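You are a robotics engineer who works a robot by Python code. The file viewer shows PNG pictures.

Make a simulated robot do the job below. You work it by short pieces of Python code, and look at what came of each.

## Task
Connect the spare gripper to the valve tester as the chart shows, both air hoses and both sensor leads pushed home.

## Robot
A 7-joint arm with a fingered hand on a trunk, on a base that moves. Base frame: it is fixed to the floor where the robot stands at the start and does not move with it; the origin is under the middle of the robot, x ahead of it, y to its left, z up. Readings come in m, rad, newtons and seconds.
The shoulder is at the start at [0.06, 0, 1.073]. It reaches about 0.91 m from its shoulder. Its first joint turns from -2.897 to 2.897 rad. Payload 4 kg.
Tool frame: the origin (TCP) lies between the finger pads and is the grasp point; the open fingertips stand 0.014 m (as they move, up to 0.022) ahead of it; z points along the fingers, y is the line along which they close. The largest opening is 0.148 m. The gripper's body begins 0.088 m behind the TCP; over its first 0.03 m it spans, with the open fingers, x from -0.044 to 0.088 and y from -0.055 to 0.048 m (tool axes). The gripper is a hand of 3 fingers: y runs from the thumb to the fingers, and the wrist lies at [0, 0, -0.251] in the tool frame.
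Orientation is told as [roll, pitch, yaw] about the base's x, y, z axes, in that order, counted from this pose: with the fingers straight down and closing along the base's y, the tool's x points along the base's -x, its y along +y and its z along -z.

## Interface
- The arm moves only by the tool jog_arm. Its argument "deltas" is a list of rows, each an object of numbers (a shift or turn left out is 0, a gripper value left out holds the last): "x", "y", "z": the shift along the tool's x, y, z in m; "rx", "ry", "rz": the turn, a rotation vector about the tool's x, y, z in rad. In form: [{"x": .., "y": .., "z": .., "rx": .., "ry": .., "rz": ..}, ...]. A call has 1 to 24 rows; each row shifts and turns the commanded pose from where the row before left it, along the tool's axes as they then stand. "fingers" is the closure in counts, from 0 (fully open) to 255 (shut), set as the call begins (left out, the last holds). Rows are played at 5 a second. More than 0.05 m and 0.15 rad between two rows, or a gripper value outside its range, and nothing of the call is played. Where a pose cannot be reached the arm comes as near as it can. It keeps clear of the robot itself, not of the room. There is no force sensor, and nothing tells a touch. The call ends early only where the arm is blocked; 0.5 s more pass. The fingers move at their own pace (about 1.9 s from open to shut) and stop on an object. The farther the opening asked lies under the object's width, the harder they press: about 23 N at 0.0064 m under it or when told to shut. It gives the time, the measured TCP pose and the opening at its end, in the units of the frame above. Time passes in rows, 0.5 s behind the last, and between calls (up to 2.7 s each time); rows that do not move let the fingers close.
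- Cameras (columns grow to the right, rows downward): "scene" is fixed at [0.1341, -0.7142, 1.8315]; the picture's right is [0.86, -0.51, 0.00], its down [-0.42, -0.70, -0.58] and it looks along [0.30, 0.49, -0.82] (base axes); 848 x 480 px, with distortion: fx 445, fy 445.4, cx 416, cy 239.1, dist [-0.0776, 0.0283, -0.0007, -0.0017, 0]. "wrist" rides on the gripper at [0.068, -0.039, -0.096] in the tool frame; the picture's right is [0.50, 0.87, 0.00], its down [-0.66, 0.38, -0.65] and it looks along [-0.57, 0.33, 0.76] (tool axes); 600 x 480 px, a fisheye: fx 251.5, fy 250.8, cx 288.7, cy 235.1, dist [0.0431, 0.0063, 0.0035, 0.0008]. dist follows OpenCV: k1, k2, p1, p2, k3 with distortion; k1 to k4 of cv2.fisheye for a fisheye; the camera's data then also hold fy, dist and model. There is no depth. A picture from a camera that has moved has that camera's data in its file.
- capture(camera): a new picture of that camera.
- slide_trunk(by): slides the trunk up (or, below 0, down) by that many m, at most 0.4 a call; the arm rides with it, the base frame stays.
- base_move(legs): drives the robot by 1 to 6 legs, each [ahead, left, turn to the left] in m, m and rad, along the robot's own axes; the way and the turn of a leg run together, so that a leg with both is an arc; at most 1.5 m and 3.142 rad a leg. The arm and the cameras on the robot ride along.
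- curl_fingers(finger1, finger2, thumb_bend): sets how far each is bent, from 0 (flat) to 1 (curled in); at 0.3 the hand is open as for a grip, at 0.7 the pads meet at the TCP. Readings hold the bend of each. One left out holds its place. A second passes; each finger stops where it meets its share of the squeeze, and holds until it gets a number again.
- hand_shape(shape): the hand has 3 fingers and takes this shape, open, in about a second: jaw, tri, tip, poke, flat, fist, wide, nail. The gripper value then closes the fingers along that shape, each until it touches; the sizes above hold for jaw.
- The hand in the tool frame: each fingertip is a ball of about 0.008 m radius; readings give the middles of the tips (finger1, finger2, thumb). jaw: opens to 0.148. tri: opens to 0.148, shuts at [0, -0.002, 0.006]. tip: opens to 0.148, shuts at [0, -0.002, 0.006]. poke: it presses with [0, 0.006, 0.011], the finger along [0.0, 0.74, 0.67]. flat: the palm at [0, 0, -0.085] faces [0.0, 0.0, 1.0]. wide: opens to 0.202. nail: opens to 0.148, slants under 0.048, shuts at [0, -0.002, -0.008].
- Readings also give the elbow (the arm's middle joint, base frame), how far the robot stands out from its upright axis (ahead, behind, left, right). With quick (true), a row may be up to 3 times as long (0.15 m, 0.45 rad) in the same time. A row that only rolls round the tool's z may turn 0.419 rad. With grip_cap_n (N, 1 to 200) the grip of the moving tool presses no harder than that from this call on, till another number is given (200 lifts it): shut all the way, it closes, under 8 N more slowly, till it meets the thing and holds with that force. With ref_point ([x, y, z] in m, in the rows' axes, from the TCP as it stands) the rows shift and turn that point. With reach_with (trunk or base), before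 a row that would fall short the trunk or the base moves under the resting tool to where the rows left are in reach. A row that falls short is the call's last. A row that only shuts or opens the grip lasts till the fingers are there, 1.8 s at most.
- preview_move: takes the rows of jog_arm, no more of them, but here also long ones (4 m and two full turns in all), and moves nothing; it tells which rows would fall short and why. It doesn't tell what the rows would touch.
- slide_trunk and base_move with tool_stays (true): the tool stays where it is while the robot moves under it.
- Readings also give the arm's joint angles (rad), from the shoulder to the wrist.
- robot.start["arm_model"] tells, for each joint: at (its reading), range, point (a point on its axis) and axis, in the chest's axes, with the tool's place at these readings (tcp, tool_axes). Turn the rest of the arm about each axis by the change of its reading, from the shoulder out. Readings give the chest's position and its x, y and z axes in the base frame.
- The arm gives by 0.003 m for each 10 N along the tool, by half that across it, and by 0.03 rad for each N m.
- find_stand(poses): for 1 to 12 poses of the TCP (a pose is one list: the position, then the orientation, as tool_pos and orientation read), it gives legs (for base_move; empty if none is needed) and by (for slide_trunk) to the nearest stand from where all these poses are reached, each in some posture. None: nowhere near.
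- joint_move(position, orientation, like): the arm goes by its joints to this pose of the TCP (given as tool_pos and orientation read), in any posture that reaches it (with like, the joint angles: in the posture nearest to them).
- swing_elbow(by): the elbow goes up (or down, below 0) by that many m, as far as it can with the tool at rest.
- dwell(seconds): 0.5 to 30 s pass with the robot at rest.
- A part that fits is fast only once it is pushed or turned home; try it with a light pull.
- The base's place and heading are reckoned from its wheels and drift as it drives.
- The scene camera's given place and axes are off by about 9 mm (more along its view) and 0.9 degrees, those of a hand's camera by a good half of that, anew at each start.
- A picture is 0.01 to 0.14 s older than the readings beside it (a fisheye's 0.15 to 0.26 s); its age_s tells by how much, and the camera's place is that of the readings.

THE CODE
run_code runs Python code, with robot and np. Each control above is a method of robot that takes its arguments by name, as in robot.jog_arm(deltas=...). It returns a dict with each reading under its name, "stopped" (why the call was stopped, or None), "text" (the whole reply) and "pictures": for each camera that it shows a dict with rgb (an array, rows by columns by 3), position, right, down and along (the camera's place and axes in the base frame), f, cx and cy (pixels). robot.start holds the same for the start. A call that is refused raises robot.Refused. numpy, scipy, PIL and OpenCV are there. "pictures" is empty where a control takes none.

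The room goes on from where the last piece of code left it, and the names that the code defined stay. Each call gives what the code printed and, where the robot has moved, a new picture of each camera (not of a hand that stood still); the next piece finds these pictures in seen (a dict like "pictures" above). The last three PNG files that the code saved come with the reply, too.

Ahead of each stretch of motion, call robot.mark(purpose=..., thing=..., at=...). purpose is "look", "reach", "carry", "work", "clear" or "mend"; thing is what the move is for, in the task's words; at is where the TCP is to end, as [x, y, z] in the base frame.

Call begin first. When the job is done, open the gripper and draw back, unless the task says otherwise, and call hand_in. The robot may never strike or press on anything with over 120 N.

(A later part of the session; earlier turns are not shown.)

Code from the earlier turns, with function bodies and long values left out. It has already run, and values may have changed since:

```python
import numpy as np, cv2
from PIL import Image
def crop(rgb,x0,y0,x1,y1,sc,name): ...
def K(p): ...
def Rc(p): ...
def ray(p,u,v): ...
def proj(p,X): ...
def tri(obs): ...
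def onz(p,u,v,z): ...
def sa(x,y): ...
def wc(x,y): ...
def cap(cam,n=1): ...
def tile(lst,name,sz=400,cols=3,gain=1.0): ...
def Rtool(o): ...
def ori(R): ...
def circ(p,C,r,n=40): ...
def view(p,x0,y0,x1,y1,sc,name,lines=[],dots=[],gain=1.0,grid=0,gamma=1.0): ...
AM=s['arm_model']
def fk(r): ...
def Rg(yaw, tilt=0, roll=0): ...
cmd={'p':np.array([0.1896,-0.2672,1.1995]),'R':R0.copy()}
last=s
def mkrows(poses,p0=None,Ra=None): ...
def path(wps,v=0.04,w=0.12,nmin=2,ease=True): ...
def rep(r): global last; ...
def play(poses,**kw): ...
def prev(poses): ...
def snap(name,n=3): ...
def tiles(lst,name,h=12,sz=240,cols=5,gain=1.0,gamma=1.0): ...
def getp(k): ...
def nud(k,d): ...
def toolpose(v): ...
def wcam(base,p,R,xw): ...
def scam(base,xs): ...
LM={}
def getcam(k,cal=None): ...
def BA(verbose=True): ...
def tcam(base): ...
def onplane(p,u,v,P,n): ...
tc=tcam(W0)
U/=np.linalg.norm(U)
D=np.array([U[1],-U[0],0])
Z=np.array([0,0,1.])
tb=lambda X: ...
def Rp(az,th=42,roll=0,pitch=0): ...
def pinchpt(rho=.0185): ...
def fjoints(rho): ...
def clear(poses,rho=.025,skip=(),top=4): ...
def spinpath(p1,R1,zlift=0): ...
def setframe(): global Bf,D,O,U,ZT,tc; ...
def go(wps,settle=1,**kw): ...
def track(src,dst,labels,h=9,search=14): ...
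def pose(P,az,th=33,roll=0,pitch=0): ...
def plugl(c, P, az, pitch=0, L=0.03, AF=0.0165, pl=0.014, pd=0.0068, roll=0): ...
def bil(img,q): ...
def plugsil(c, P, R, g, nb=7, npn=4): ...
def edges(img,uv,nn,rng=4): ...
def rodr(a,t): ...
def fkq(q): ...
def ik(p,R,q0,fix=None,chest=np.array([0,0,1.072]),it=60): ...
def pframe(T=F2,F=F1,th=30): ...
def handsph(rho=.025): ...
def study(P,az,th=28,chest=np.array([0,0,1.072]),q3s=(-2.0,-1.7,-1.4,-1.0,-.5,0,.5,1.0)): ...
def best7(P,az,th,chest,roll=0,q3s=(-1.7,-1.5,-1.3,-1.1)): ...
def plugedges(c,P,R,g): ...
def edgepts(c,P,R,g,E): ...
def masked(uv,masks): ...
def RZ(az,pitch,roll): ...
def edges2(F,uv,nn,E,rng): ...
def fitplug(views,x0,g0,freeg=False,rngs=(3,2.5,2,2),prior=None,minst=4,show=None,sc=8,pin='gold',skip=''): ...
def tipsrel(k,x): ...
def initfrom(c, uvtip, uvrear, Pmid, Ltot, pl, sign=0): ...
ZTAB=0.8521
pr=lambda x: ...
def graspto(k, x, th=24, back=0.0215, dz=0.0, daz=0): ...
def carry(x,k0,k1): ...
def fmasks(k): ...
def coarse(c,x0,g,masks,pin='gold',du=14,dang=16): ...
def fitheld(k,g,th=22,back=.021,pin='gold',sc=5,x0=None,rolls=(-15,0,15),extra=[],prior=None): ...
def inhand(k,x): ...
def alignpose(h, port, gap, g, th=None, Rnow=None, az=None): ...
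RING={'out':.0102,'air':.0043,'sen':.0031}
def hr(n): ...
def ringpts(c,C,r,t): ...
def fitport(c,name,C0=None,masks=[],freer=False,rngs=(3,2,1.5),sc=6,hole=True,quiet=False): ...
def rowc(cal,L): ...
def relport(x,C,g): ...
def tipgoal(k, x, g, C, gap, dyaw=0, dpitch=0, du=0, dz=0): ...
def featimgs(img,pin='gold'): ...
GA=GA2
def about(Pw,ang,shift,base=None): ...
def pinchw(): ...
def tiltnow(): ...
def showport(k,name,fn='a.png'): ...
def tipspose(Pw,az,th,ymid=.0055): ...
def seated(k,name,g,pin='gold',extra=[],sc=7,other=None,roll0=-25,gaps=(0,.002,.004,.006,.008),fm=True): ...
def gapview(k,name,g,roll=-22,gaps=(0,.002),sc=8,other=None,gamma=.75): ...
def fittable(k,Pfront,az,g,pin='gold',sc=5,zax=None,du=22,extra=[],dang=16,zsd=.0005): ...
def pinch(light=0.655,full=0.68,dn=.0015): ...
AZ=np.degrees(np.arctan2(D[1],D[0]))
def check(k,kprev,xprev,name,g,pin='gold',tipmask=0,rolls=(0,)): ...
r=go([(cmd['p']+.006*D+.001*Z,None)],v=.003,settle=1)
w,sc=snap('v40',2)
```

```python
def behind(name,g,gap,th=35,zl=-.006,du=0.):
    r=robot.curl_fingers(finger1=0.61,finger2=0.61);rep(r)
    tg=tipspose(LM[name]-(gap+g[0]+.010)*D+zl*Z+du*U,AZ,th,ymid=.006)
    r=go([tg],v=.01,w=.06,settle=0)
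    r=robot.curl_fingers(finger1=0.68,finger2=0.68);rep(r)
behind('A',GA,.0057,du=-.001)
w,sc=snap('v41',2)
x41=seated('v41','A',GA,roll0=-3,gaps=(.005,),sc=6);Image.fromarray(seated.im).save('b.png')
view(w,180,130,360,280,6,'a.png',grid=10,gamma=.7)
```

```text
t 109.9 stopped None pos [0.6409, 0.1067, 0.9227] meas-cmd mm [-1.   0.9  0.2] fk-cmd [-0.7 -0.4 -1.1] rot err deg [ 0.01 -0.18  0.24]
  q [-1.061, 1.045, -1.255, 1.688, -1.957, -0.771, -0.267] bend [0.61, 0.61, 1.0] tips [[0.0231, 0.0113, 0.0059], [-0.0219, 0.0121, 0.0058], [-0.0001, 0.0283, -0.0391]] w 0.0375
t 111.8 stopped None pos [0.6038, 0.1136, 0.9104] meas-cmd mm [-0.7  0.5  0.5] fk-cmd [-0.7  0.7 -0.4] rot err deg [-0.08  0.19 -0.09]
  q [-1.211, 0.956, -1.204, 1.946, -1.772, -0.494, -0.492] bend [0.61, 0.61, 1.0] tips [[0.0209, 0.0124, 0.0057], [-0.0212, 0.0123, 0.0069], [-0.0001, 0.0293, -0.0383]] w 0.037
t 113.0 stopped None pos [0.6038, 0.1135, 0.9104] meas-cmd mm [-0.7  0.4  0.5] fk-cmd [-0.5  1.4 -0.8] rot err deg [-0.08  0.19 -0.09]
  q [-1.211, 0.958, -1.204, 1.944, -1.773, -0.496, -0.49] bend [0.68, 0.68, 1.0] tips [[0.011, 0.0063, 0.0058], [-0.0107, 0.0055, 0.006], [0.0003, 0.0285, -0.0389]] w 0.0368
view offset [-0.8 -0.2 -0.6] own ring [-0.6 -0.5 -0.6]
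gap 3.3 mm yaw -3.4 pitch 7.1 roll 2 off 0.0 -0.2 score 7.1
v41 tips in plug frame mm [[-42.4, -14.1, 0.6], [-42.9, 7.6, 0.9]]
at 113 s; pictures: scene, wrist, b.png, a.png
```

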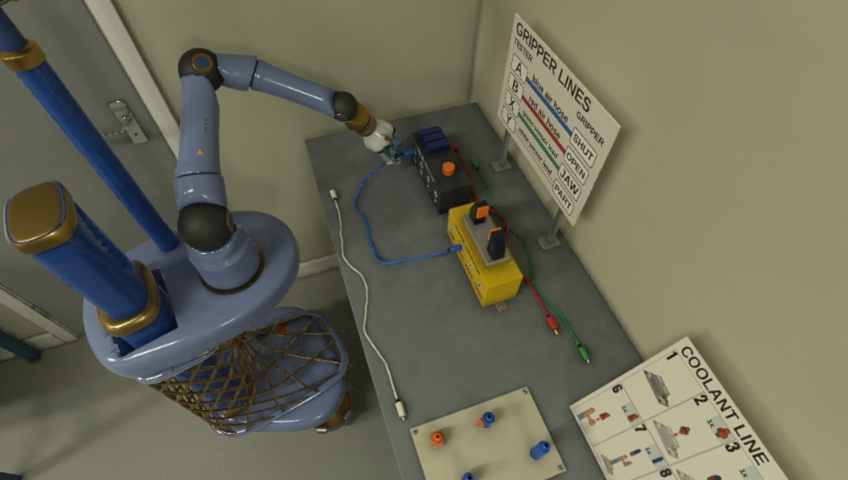

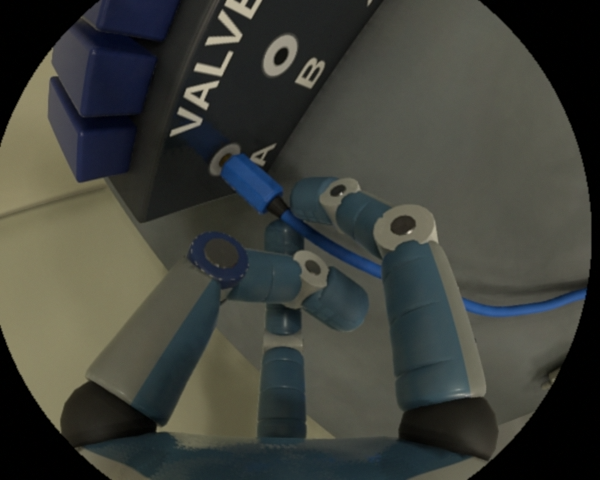

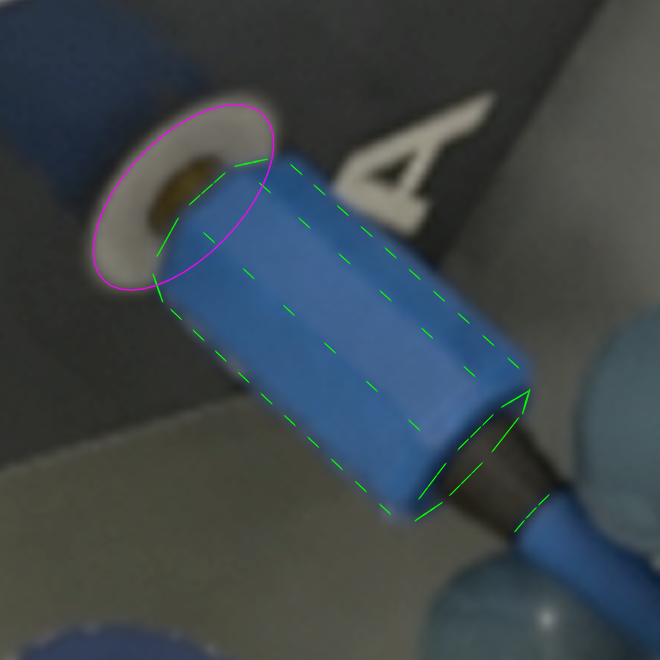

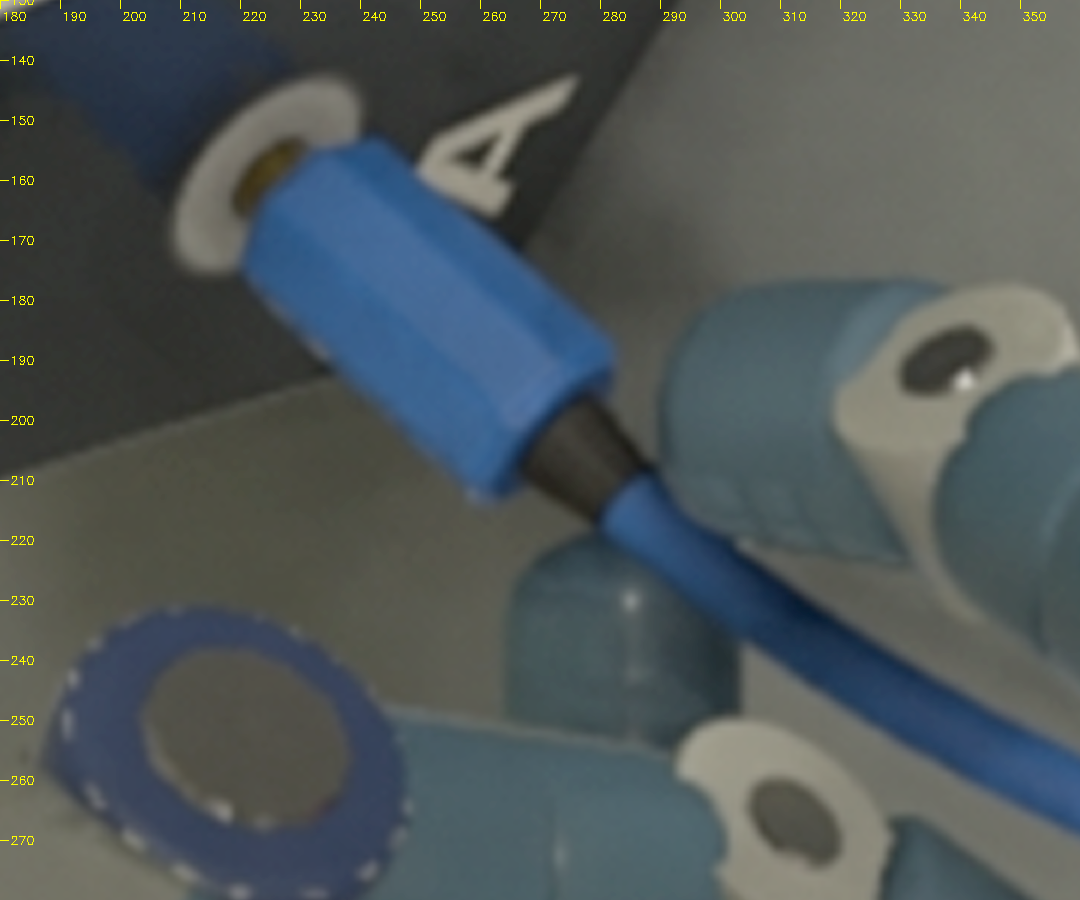

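```python
import inspect
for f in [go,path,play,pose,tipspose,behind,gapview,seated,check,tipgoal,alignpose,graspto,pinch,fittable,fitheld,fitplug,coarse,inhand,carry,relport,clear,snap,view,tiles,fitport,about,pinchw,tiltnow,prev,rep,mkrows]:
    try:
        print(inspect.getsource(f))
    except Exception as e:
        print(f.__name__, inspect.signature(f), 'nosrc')
print(cmd)
print({k:last[k] for k in last if k not in('pictures','text')})
```

```text
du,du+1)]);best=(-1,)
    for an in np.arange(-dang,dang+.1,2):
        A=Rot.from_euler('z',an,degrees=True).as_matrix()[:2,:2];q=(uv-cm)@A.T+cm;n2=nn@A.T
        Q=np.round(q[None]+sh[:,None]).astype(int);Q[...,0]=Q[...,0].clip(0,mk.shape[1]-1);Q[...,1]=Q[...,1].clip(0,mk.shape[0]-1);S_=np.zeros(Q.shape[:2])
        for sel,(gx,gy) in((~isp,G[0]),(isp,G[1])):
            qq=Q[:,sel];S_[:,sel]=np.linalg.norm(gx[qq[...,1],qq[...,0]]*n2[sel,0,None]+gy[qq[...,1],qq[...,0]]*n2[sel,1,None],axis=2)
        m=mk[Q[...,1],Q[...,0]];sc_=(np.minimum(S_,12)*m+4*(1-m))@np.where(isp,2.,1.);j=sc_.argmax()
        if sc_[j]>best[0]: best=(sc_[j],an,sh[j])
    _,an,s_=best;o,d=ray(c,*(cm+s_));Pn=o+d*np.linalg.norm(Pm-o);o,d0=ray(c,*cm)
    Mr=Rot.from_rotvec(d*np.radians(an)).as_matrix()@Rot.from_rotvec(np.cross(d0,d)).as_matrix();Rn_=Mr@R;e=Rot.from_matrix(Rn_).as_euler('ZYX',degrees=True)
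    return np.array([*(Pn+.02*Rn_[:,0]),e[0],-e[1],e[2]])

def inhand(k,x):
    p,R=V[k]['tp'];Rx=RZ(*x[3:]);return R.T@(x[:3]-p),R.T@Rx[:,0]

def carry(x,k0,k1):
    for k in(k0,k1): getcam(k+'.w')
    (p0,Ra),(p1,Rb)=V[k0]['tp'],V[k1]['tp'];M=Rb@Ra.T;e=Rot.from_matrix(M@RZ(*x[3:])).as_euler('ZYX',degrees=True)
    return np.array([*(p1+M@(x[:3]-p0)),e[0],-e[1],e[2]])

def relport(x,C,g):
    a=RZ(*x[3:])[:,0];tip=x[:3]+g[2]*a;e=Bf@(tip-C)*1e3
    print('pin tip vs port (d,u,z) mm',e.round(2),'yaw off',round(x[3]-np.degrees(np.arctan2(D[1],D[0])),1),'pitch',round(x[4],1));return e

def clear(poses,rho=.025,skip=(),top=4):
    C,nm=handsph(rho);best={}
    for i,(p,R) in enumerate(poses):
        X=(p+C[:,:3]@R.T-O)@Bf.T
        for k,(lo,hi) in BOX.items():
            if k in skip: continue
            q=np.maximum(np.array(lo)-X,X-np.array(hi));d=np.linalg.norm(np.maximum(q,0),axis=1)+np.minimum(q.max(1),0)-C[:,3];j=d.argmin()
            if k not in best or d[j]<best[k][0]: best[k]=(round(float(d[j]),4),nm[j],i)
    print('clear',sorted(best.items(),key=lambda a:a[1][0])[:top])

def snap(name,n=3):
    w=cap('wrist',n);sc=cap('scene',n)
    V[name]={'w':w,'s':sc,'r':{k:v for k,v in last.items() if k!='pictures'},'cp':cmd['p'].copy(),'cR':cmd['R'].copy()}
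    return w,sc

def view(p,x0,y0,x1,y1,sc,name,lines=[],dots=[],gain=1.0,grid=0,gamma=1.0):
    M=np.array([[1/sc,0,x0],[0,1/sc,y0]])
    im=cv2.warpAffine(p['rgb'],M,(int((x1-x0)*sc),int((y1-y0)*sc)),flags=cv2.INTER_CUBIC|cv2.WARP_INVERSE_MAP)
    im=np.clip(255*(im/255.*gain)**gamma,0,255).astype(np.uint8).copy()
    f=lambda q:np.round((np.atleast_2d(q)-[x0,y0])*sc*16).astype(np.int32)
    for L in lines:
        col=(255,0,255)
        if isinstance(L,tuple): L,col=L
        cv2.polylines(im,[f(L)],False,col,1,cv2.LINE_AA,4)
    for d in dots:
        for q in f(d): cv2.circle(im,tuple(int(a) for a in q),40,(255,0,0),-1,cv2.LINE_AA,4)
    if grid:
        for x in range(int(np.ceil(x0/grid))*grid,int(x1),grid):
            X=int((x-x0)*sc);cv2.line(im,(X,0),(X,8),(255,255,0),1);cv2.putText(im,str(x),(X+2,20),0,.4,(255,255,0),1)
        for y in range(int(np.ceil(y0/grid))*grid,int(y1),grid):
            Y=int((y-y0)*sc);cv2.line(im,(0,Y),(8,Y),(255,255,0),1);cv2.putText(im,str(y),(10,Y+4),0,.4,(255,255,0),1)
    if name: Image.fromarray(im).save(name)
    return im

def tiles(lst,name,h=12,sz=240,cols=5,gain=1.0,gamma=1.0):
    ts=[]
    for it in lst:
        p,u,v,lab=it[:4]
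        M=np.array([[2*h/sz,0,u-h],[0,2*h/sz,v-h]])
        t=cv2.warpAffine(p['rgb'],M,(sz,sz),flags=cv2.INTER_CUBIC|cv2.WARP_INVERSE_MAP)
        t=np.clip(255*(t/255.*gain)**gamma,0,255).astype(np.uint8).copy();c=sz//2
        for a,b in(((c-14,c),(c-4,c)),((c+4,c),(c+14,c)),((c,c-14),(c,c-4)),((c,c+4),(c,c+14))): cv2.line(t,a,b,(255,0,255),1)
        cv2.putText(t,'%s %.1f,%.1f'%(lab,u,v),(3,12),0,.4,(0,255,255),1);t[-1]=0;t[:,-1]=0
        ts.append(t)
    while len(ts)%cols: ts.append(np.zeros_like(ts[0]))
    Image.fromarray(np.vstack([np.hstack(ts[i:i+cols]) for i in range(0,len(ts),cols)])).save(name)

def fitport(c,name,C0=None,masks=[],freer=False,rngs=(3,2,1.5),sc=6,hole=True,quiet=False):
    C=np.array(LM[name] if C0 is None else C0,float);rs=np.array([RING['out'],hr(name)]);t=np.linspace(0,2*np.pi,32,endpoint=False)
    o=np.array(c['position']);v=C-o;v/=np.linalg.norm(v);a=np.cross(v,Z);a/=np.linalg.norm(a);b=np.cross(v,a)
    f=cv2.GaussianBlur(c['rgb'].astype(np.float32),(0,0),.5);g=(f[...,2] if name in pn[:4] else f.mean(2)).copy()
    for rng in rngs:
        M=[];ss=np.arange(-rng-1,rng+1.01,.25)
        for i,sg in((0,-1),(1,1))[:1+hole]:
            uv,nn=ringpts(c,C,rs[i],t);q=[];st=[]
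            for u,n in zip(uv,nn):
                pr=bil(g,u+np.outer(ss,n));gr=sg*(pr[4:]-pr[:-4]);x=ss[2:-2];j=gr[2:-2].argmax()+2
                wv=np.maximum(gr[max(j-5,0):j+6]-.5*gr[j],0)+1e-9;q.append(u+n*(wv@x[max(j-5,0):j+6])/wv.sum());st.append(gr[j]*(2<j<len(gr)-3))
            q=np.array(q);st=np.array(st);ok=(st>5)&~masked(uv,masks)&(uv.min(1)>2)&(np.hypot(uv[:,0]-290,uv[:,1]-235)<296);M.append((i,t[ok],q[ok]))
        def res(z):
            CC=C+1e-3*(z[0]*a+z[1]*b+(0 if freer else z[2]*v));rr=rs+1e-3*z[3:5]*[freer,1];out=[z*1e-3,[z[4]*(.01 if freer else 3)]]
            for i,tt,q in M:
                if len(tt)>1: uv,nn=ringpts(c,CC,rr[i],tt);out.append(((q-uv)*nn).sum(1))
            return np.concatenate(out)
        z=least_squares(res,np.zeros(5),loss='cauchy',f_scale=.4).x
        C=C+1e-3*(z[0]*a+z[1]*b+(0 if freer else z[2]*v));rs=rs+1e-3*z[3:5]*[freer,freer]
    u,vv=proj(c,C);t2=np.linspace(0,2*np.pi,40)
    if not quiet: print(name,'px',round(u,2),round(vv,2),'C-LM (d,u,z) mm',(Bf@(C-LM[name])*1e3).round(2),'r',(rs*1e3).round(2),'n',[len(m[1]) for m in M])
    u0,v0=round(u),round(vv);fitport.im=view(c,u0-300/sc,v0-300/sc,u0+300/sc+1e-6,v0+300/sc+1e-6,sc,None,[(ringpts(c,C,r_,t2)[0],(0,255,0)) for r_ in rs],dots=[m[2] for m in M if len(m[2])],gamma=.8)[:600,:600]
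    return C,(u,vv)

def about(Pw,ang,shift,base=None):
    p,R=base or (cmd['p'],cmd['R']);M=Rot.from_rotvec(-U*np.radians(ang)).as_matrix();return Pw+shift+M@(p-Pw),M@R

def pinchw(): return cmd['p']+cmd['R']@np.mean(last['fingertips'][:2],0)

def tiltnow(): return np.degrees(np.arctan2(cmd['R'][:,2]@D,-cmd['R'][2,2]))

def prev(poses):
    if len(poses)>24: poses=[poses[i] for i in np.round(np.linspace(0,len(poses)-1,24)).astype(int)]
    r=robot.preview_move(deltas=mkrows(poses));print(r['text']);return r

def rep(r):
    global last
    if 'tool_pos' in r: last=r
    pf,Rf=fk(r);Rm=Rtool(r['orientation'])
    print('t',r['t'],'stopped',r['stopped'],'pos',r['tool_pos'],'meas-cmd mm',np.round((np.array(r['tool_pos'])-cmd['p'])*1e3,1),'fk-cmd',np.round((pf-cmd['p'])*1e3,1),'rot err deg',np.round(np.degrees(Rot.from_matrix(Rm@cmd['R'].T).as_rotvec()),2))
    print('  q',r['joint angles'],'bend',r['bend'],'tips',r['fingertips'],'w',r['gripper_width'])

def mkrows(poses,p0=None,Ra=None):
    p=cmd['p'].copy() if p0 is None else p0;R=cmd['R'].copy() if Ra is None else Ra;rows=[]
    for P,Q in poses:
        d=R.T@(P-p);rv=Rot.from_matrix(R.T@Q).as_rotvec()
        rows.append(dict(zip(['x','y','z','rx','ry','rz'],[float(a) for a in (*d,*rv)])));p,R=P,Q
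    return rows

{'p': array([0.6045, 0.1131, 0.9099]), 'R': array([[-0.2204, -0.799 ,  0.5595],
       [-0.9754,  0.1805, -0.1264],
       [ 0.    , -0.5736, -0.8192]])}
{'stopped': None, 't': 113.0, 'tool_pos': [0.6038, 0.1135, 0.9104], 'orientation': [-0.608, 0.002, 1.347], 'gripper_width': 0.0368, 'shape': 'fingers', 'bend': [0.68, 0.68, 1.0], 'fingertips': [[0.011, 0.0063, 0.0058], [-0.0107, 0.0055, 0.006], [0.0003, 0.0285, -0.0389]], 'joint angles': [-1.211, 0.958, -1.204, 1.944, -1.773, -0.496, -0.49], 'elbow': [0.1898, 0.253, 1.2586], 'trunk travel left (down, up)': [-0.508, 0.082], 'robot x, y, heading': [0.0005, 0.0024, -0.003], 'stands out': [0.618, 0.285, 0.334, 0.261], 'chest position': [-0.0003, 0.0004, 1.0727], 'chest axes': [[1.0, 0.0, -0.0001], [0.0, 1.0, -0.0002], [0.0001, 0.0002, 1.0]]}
at 113 s; pictures: none, as the robot has not moved
```

```python
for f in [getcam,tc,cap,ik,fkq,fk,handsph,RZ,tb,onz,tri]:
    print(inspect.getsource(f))
w,sc=snap('v42');view(getcam('v42.w'),0,0,600,480,2,'a.png');view(getcam('v42.s'),0,0,848,480,1.8,'b.png')
```

```text
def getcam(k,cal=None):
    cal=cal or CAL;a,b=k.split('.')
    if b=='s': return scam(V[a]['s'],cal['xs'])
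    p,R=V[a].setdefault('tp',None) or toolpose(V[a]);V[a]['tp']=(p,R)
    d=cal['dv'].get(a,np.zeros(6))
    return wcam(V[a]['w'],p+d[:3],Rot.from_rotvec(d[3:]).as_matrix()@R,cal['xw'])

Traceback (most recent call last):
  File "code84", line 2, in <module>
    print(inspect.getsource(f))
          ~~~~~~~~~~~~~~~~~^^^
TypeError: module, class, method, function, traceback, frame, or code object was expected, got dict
at 113 s; pictures: none, as the robot has not moved
```

```python
w,sc=snap('v42');view(getcam('v42.w'),0,0,600,480,2,'a.png');view(getcam('v42.s'),0,0,848,480,1.8,'b.png')
```

```text
at 113 s; pictures: a.png, b.png
```

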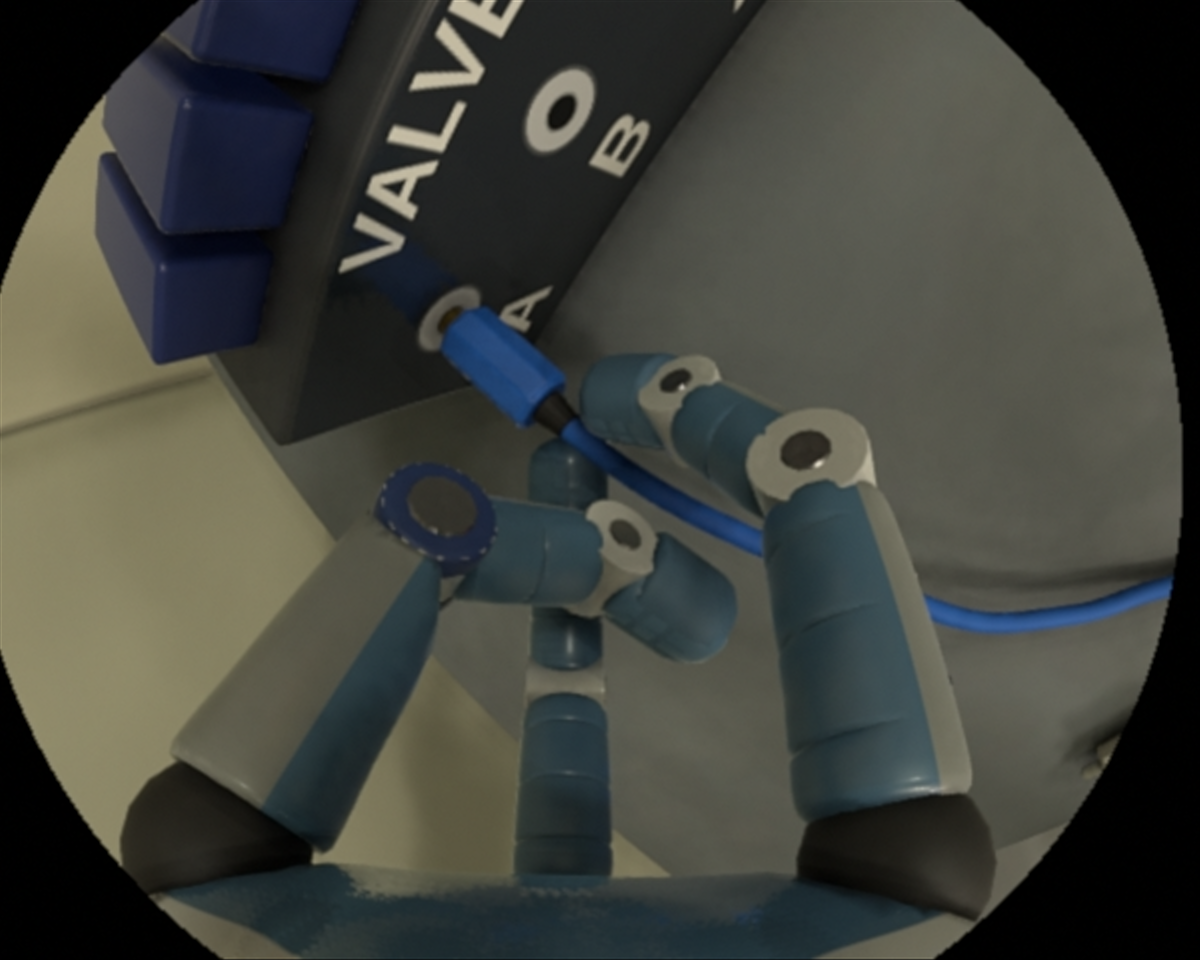

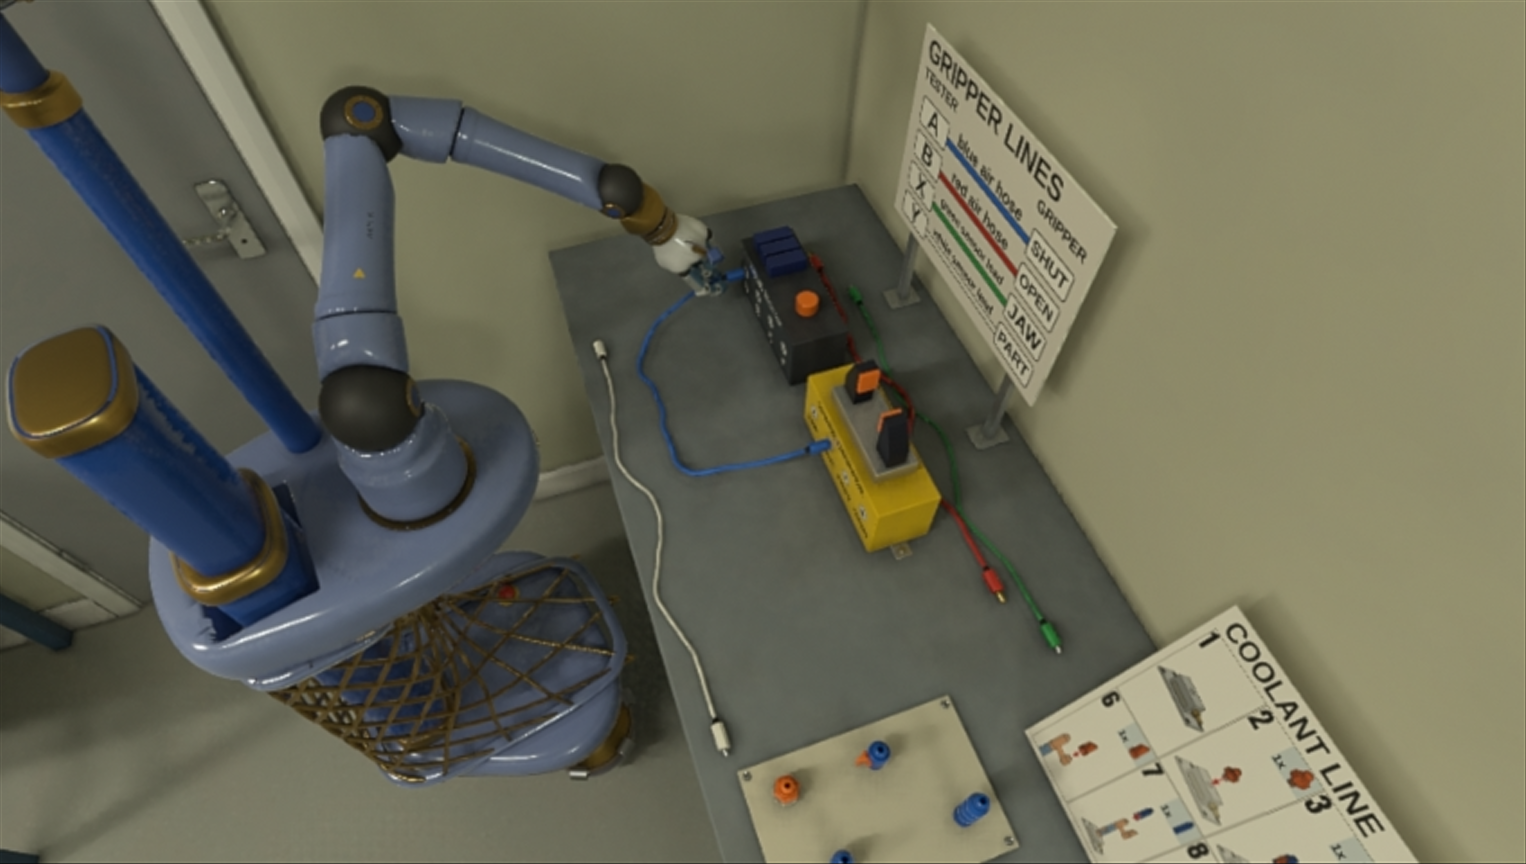

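```python
r=go([tipspose(LM['A']-.041*D-.002*Z+.0005*U,AZ,35,ymid=.006)],v=.004,settle=2)
w,sc=snap('v43');x=seated('v43','A',GA,roll0=-2)
c=getcam('v43.w');Image.fromarray(np.hstack([seated.im,view(c,200,130,354,284,5,None,gamma=.75)[:770]])).save('a.png')
```

```text
t 114.3 stopped None pos [0.6082, 0.1134, 0.9133] meas-cmd mm [-1.6 -0.  -0.6] fk-cmd [-1.   0.2 -0.6] rot err deg [-0.05  0.3  -0.09]
  q [-1.203, 0.963, -1.213, 1.925, -1.791, -0.511, -0.473] bend [0.68, 0.67, 1.0] tips [[0.0094, 0.006, 0.0067], [-0.0101, 0.0053, 0.0067], [0.0, 0.0277, -0.041]] w 0.0391
view offset [-0.9  0.4 -0.6] own ring [-0.7  0.2 -0.5]
gap 5.2 mm yaw 0.6 pitch 2.4 roll -1 off -0.2 1.3 score 7.0
v43 tips in plug frame mm [[-35.4, -8.7, -1.9], [-34.6, 10.8, -1.5]]
at 114 s; pictures: scene, wrist, a.png
```

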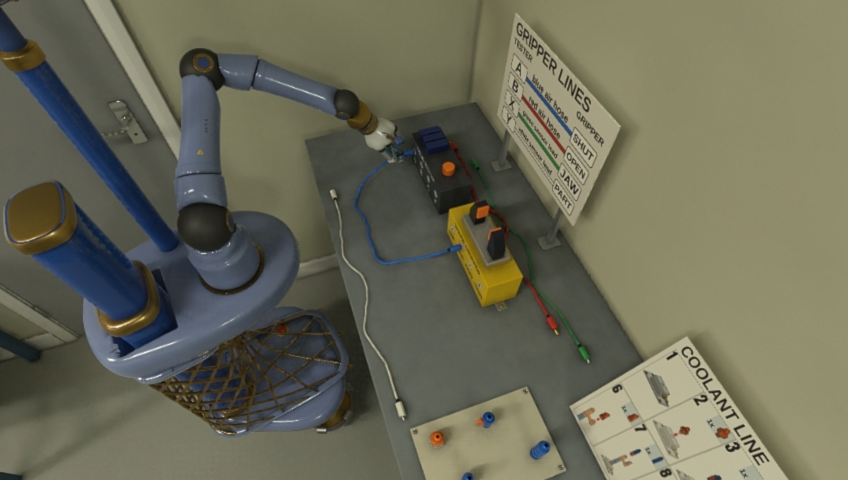

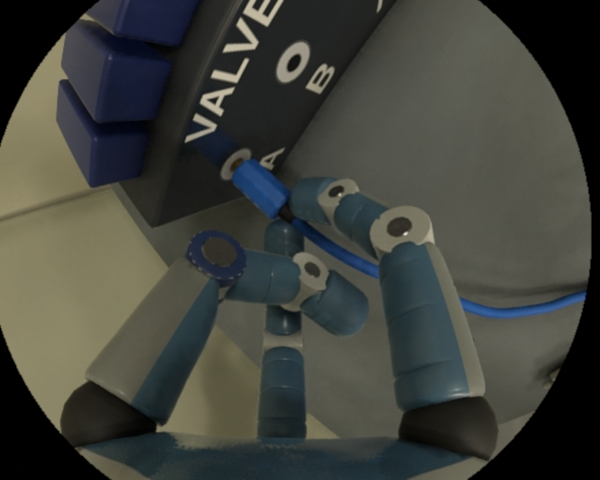

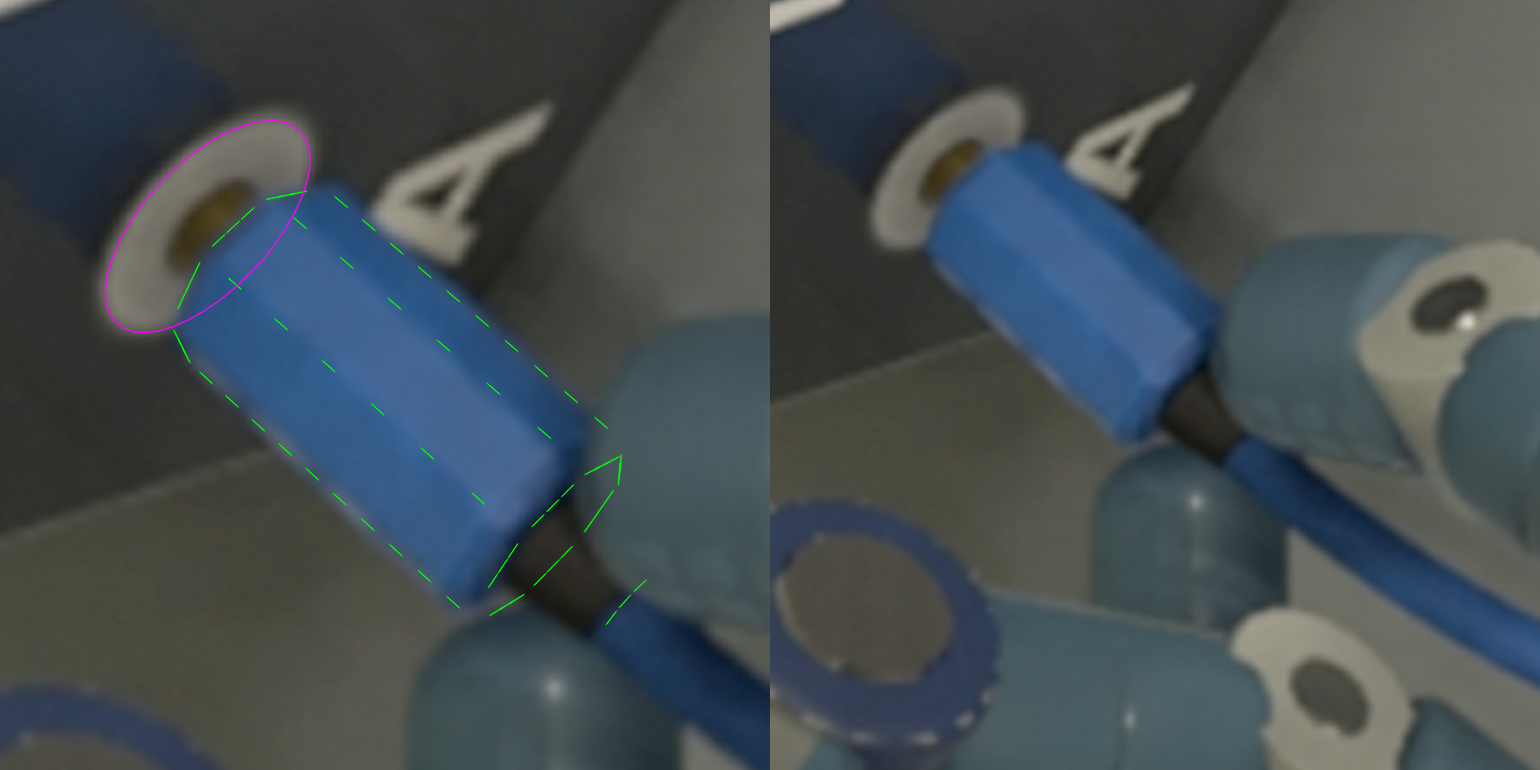

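```python
r=go([tipspose(LM['A']-.028*D+.0005*Z+.0002*U,AZ,35,ymid=.006)],v=.004,settle=2)
w,sc=snap('v44');x=seated('v44','A',GA,roll0=-2)
Image.fromarray(gapview('v44','A',GA,roll=-2)).save('a.png')
```

```text
t 116.0 stopped None pos [0.616, 0.1128, 0.9148] meas-cmd mm [-6.4  2.5 -1.6] fk-cmd [-5.   2.3 -2.3] rot err deg [0.02 0.87 0.19]
  q [-1.175, 0.977, -1.213, 1.887, -1.813, -0.543, -0.45] bend [0.67, 0.68, 1.0] tips [[0.0122, 0.0061, 0.0071], [-0.0102, 0.0056, 0.0073], [-0.0004, 0.0287, -0.0386]] w 0.038
view offset [-0.1 -0.2 -0.1] own ring [ 0.3 -1.  -0.3]
gap 0.2 mm yaw 1.5 pitch -0.8 roll -1 off -0.7 -0.2 score 9.0
v44 tips in plug frame mm [[-33.2, -9.0, -2.7], [-32.2, 13.4, -2.6]]
at 116 s; pictures: scene, wrist, a.png
```

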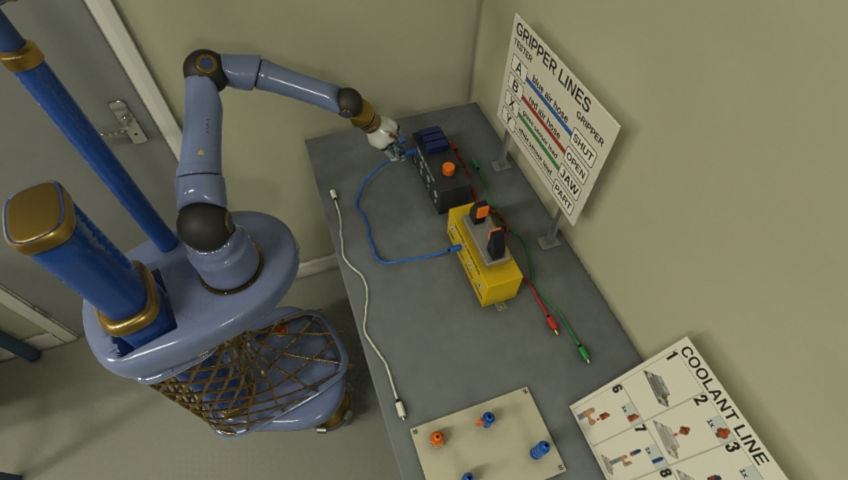

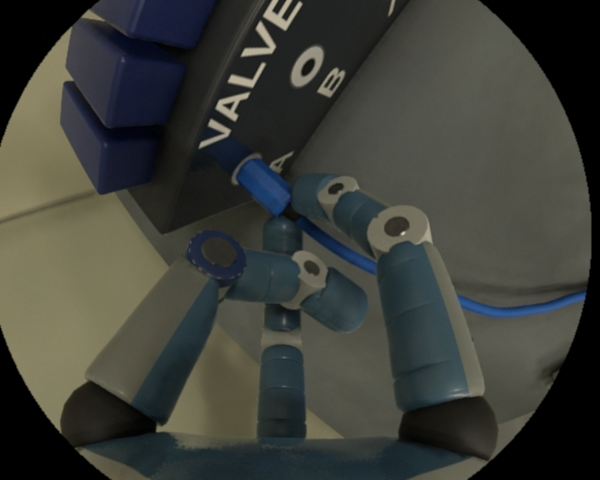

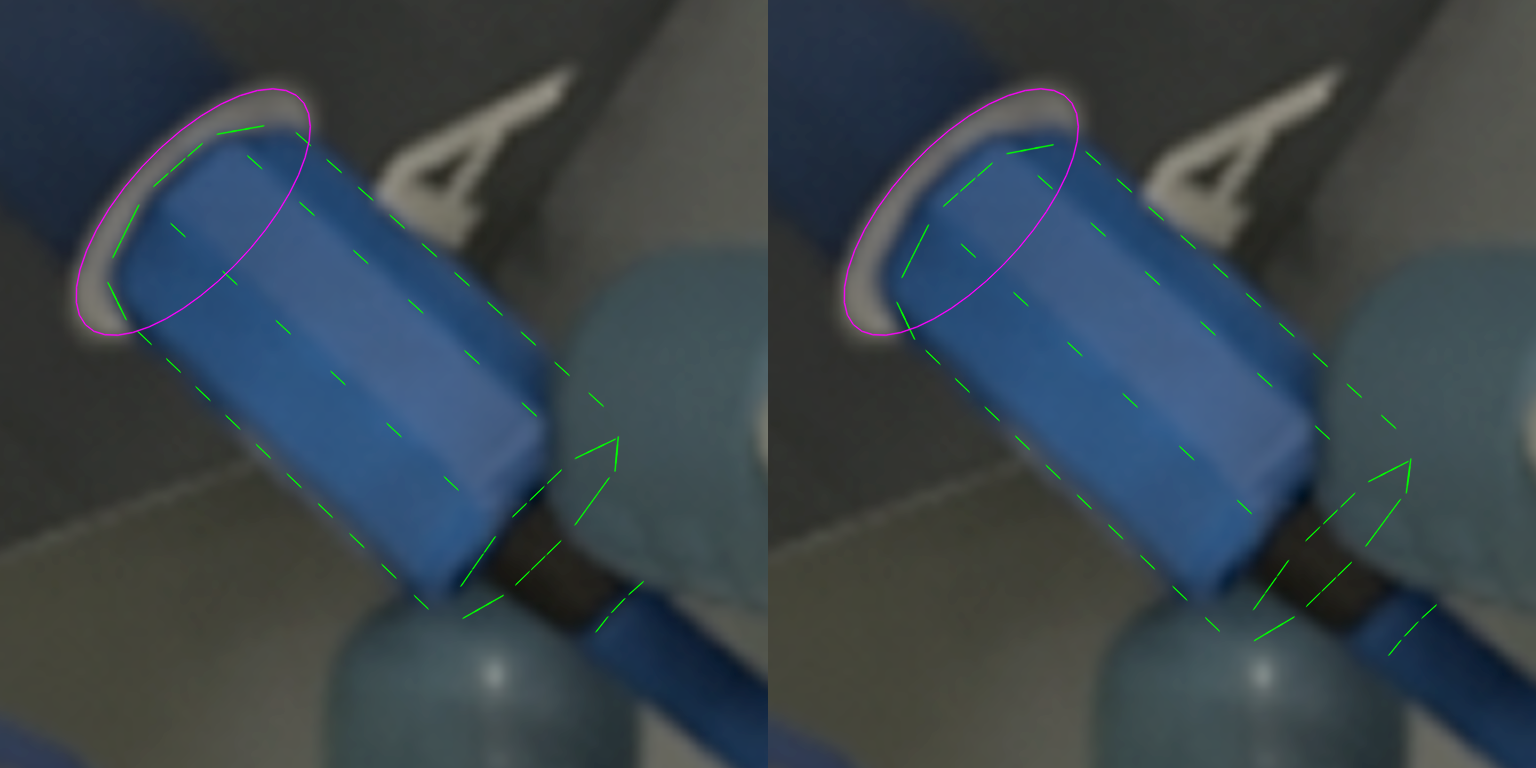

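```python
robot.mark(purpose='work',thing='light pull on the blue air hose in port A',at=list(map(float,tipspose(LM['A']-.025*D,AZ,35,ymid=.008)[0])))
def pulltest(name,back=.021,g=.675,dist=.004):
    rep(robot.curl_fingers(finger1=.62,finger2=.62))
    go([tipspose(LM[name]-back*D,AZ,35,ymid=.008)],v=.006,settle=0)
    rep(robot.curl_fingers(finger1=g,finger2=g))
    go([(cmd['p']-dist*D,None)],v=.002,settle=2)
pulltest('A')
w,sc=snap('v45');x=seated('v45','A',GA,roll0=-2)
Image.fromarray(gapview('v45','A',GA,roll=-2)).save('a.png')
```

```text
t 117.2 stopped None pos [0.6213, 0.1096, 0.917] meas-cmd mm [-1.1 -0.7  0.6] fk-cmd [ 0.3  1.  -0.7] rot err deg [-0.05  0.3  -0.04]
  q [-1.166, 0.979, -1.211, 1.878, -1.808, -0.534, -0.456] bend [0.62, 0.62, 1.0] tips [[0.0193, 0.0113, 0.0054], [-0.0203, 0.0108, 0.0057], [-0.0011, 0.0281, -0.0382]] w 0.0364
t 118.1 stopped None pos [0.6299, 0.1094, 0.9172] meas-cmd mm [-0.9  1.2  0.1] fk-cmd [0.5 0.8 0.2] rot err deg [-0.04  0.35 -0.04]
  q [-1.143, 0.99, -1.21, 1.848, -1.815, -0.546, -0.445] bend [0.62, 0.62, 1.0] tips [[0.0193, 0.0113, 0.0054], [-0.0203, 0.0108, 0.0057], [-0.0011, 0.0281, -0.0382]] w 0.0364
t 119.3 stopped None pos [0.6295, 0.1075, 0.9155] meas-cmd mm [-1.3 -0.7 -1.6] fk-cmd [-0.5  0.8 -1.1] rot err deg [-0.04  0.35  0.02]
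  q [-1.143, 0.99, -1.208, 1.85, -1.815, -0.546, -0.447] bend [0.66, 0.66, 1.0] tips [[0.0127, 0.0068, 0.0058], [-0.0131, 0.0058, 0.0054], [-0.0011, 0.0281, -0.0382]] w 0.0364
t 120.8 stopped None pos [0.6277, 0.1098, 0.9152] meas-cmd mm [ 0.8  0.7 -1.9] fk-cmd [ 1.2  1.2 -1.1] rot err deg [-0.06  0.24  0.02]
  q [-1.152, 0.984, -1.208, 1.861, -1.812, -0.539, -0.452] bend [0.66, 0.67, 1.0] tips [[0.0139, 0.0051, 0.0057], [-0.0132, 0.0046, 0.0066], [-0.0011, 0.0281, -0.0382]] w 0.0368
view offset [-0.6  0.6 -0.3] own ring [-0.4  0.5 -0.2]
gap -1.1 mm yaw -5.0 pitch 5.7 roll 2 off 0.2 -0.9 score 9.4
v45 tips in plug frame mm [[-20.9, -15.5, 4.1], [-22.4, 11.6, 3.7]]
at 121 s; pictures: scene, wrist, a.png
```

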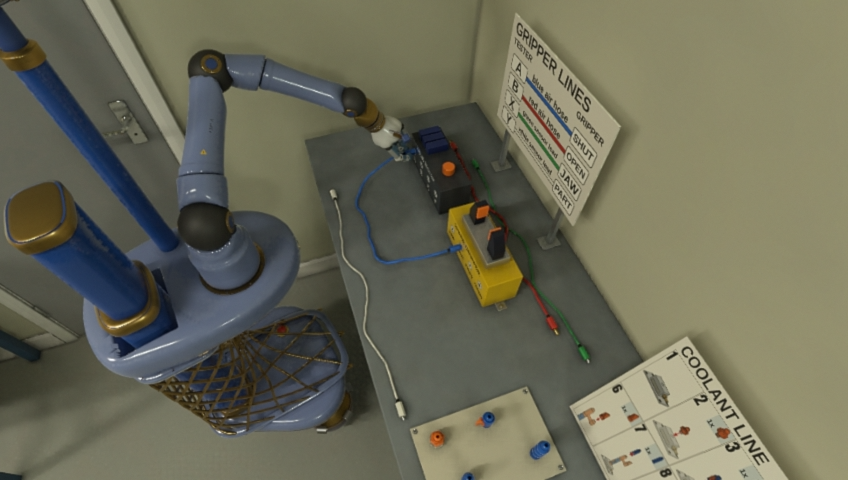

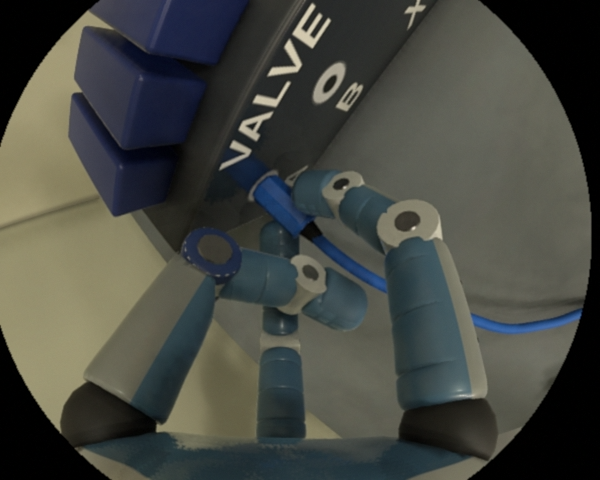

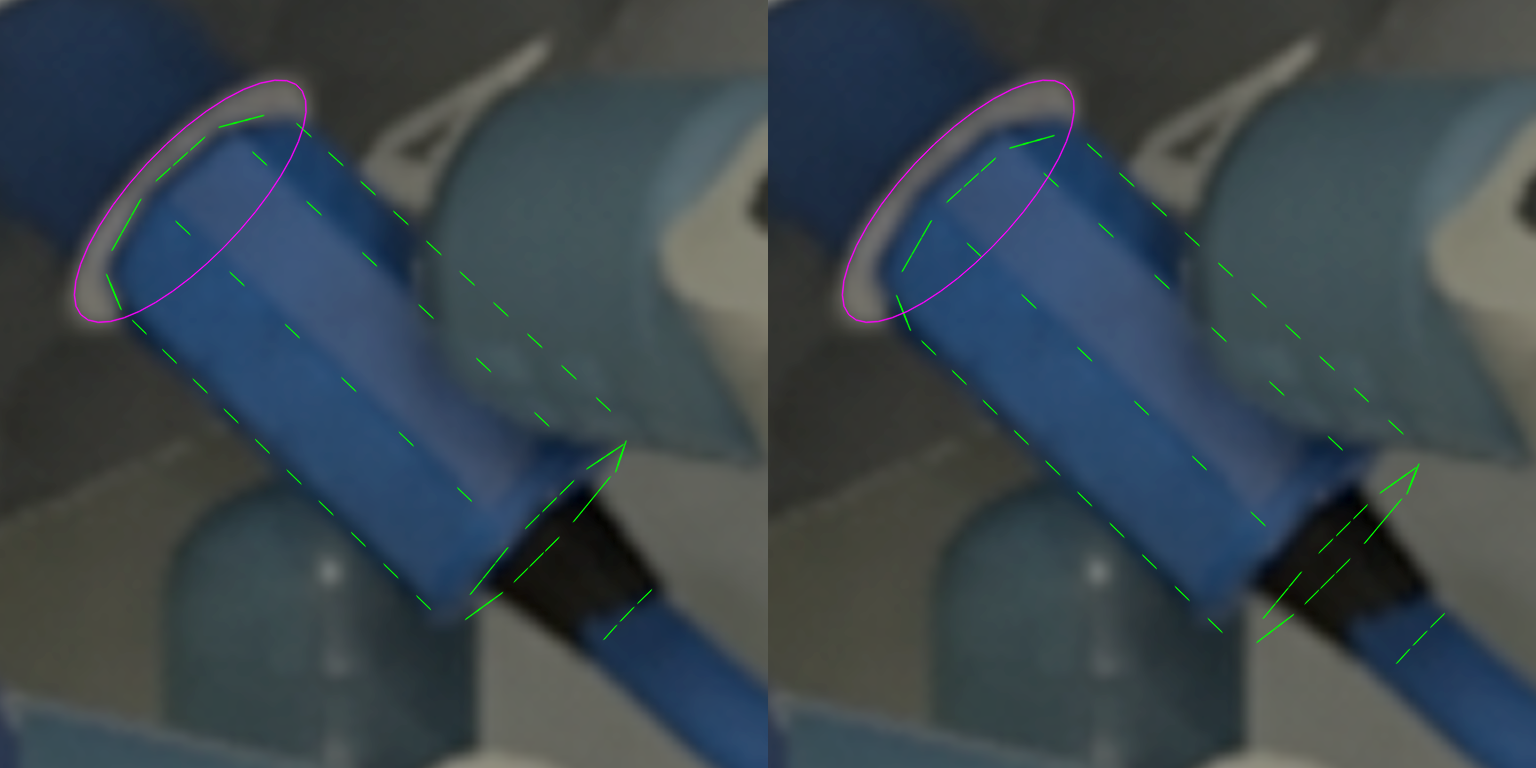

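```python
c=getcam('v45.s')
a=view(c,315,175,355,215,16,None,grid=5);b=view(c,382,388,422,428,16,None,grid=5)
Image.fromarray(np.hstack([a,b])).save('a.png')
print(AM['range'])
```

```text
[[-2.86234, 2.86234], [-1.46608, 2.05949], [-2.56563, 2.56563], [0.03491, 2.56563], [-2.86234, 2.86234], [-2.00713, 2.00713], [-3.00197, 3.00197]]
at 121 s; pictures: a.png
```

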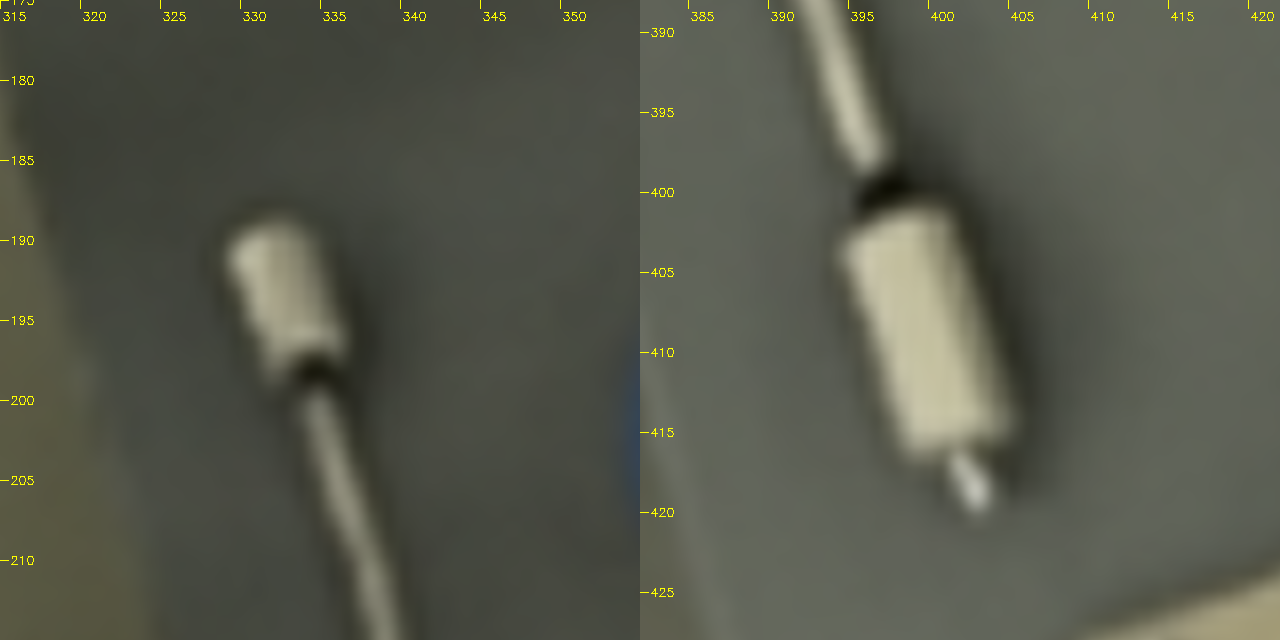

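```python
zs=ZTAB+.0072
wLr=onz(c,334.3,197.2,zs);wLf=onz(c,331.7,190.5,zs);wRr=onz(c,397.7,402.2,zs);wRf=onz(c,401.7,415.5,zs);wRt=onz(c,403.2,420,zs)
print(wLr,wLf,np.linalg.norm(wLf-wLr),np.degrees(np.arctan2(*(wLf-wLr)[1::-1])))
print(wRr,wRf,np.linalg.norm(wRf-wRr),np.degrees(np.arctan2(*(wRf-wRr)[1::-1])),np.linalg.norm(wRt-wRf))
print(tb(wLr),tb(wRr))
aL=np.degrees(np.arctan2(*(wLf-wLr)[1::-1]));PL=wLr+.010*RZ(aL,0,0)[:,0]
w1=tipspose(LM['A']-.04*D+.045*Z,AZ+2,34,ymid=.008)
w2=pose([.50,.115,.96],30,31)
w3=pose(PL+[0,0,.03],aL,30)
ps=path([w1,w2,w3],v=.04,w=.13);print(len(ps));clear(ps);prev(ps)
q=np.array(last['joint angles'])
for p,R in ps[::2]+[ps[-1]]:
    q,pt=ik(p,R,q);print(q.round(2),pt[3].round(2))
```

```text
[0.3818 0.1056 0.8593] [0.3863 0.1324 0.8593] 0.027192594669221148 80.41890545934841
[ 0.2483 -0.4802  0.8593] [ 0.2415 -0.5085  0.8593] 0.02904298001228848 -103.54161364930404 0.009736901138094079
[-0.2602  0.4168  0.0067] [-0.2613 -0.1841  0.0067]
16
clear [('tester', (0.0238, 'f12', 0)), ('table', (0.0264, 'f22', 15)), ('valves', (0.0322, 'th0', 0)), ('button', (0.0947, 'cam', 0))]
every row is in reach
fingertips at the last pose, as now bent (base frame): [[0.397, 0.116, 0.892], [0.371, 0.121, 0.892], [0.377, 0.077, 0.918]]
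[-1.18  0.96 -1.25  1.87 -1.85 -0.57 -0.43] [0.2  0.25 1.26]
[-1.23  0.82 -1.29  1.94 -1.89 -0.59 -0.6 ] [0.18 0.23 1.29]
[-1.24  0.62 -1.24  2.09 -1.84 -0.55 -0.99] [0.16 0.18 1.34]
[-1.23  0.44 -1.22  2.2  -1.85 -0.56 -1.32] [0.14 0.14 1.37]
[-1.19  0.33 -1.2   2.27 -1.9  -0.62 -1.58] [0.14 0.1  1.39]
[-1.1   0.29 -1.14  2.33 -1.91 -0.71 -1.87] [0.14 0.08 1.39]
[-0.97  0.34 -1.06  2.38 -1.9  -0.83 -2.17] [0.16 0.09 1.38]
[-0.88  0.41 -0.98  2.4  -1.89 -0.92 -2.43] [0.18 0.1  1.37]
[-0.86  0.43 -0.97  2.4  -1.89 -0.94 -2.48] [0.19 0.1  1.37]
at 121 s; pictures: scene, wrist
```

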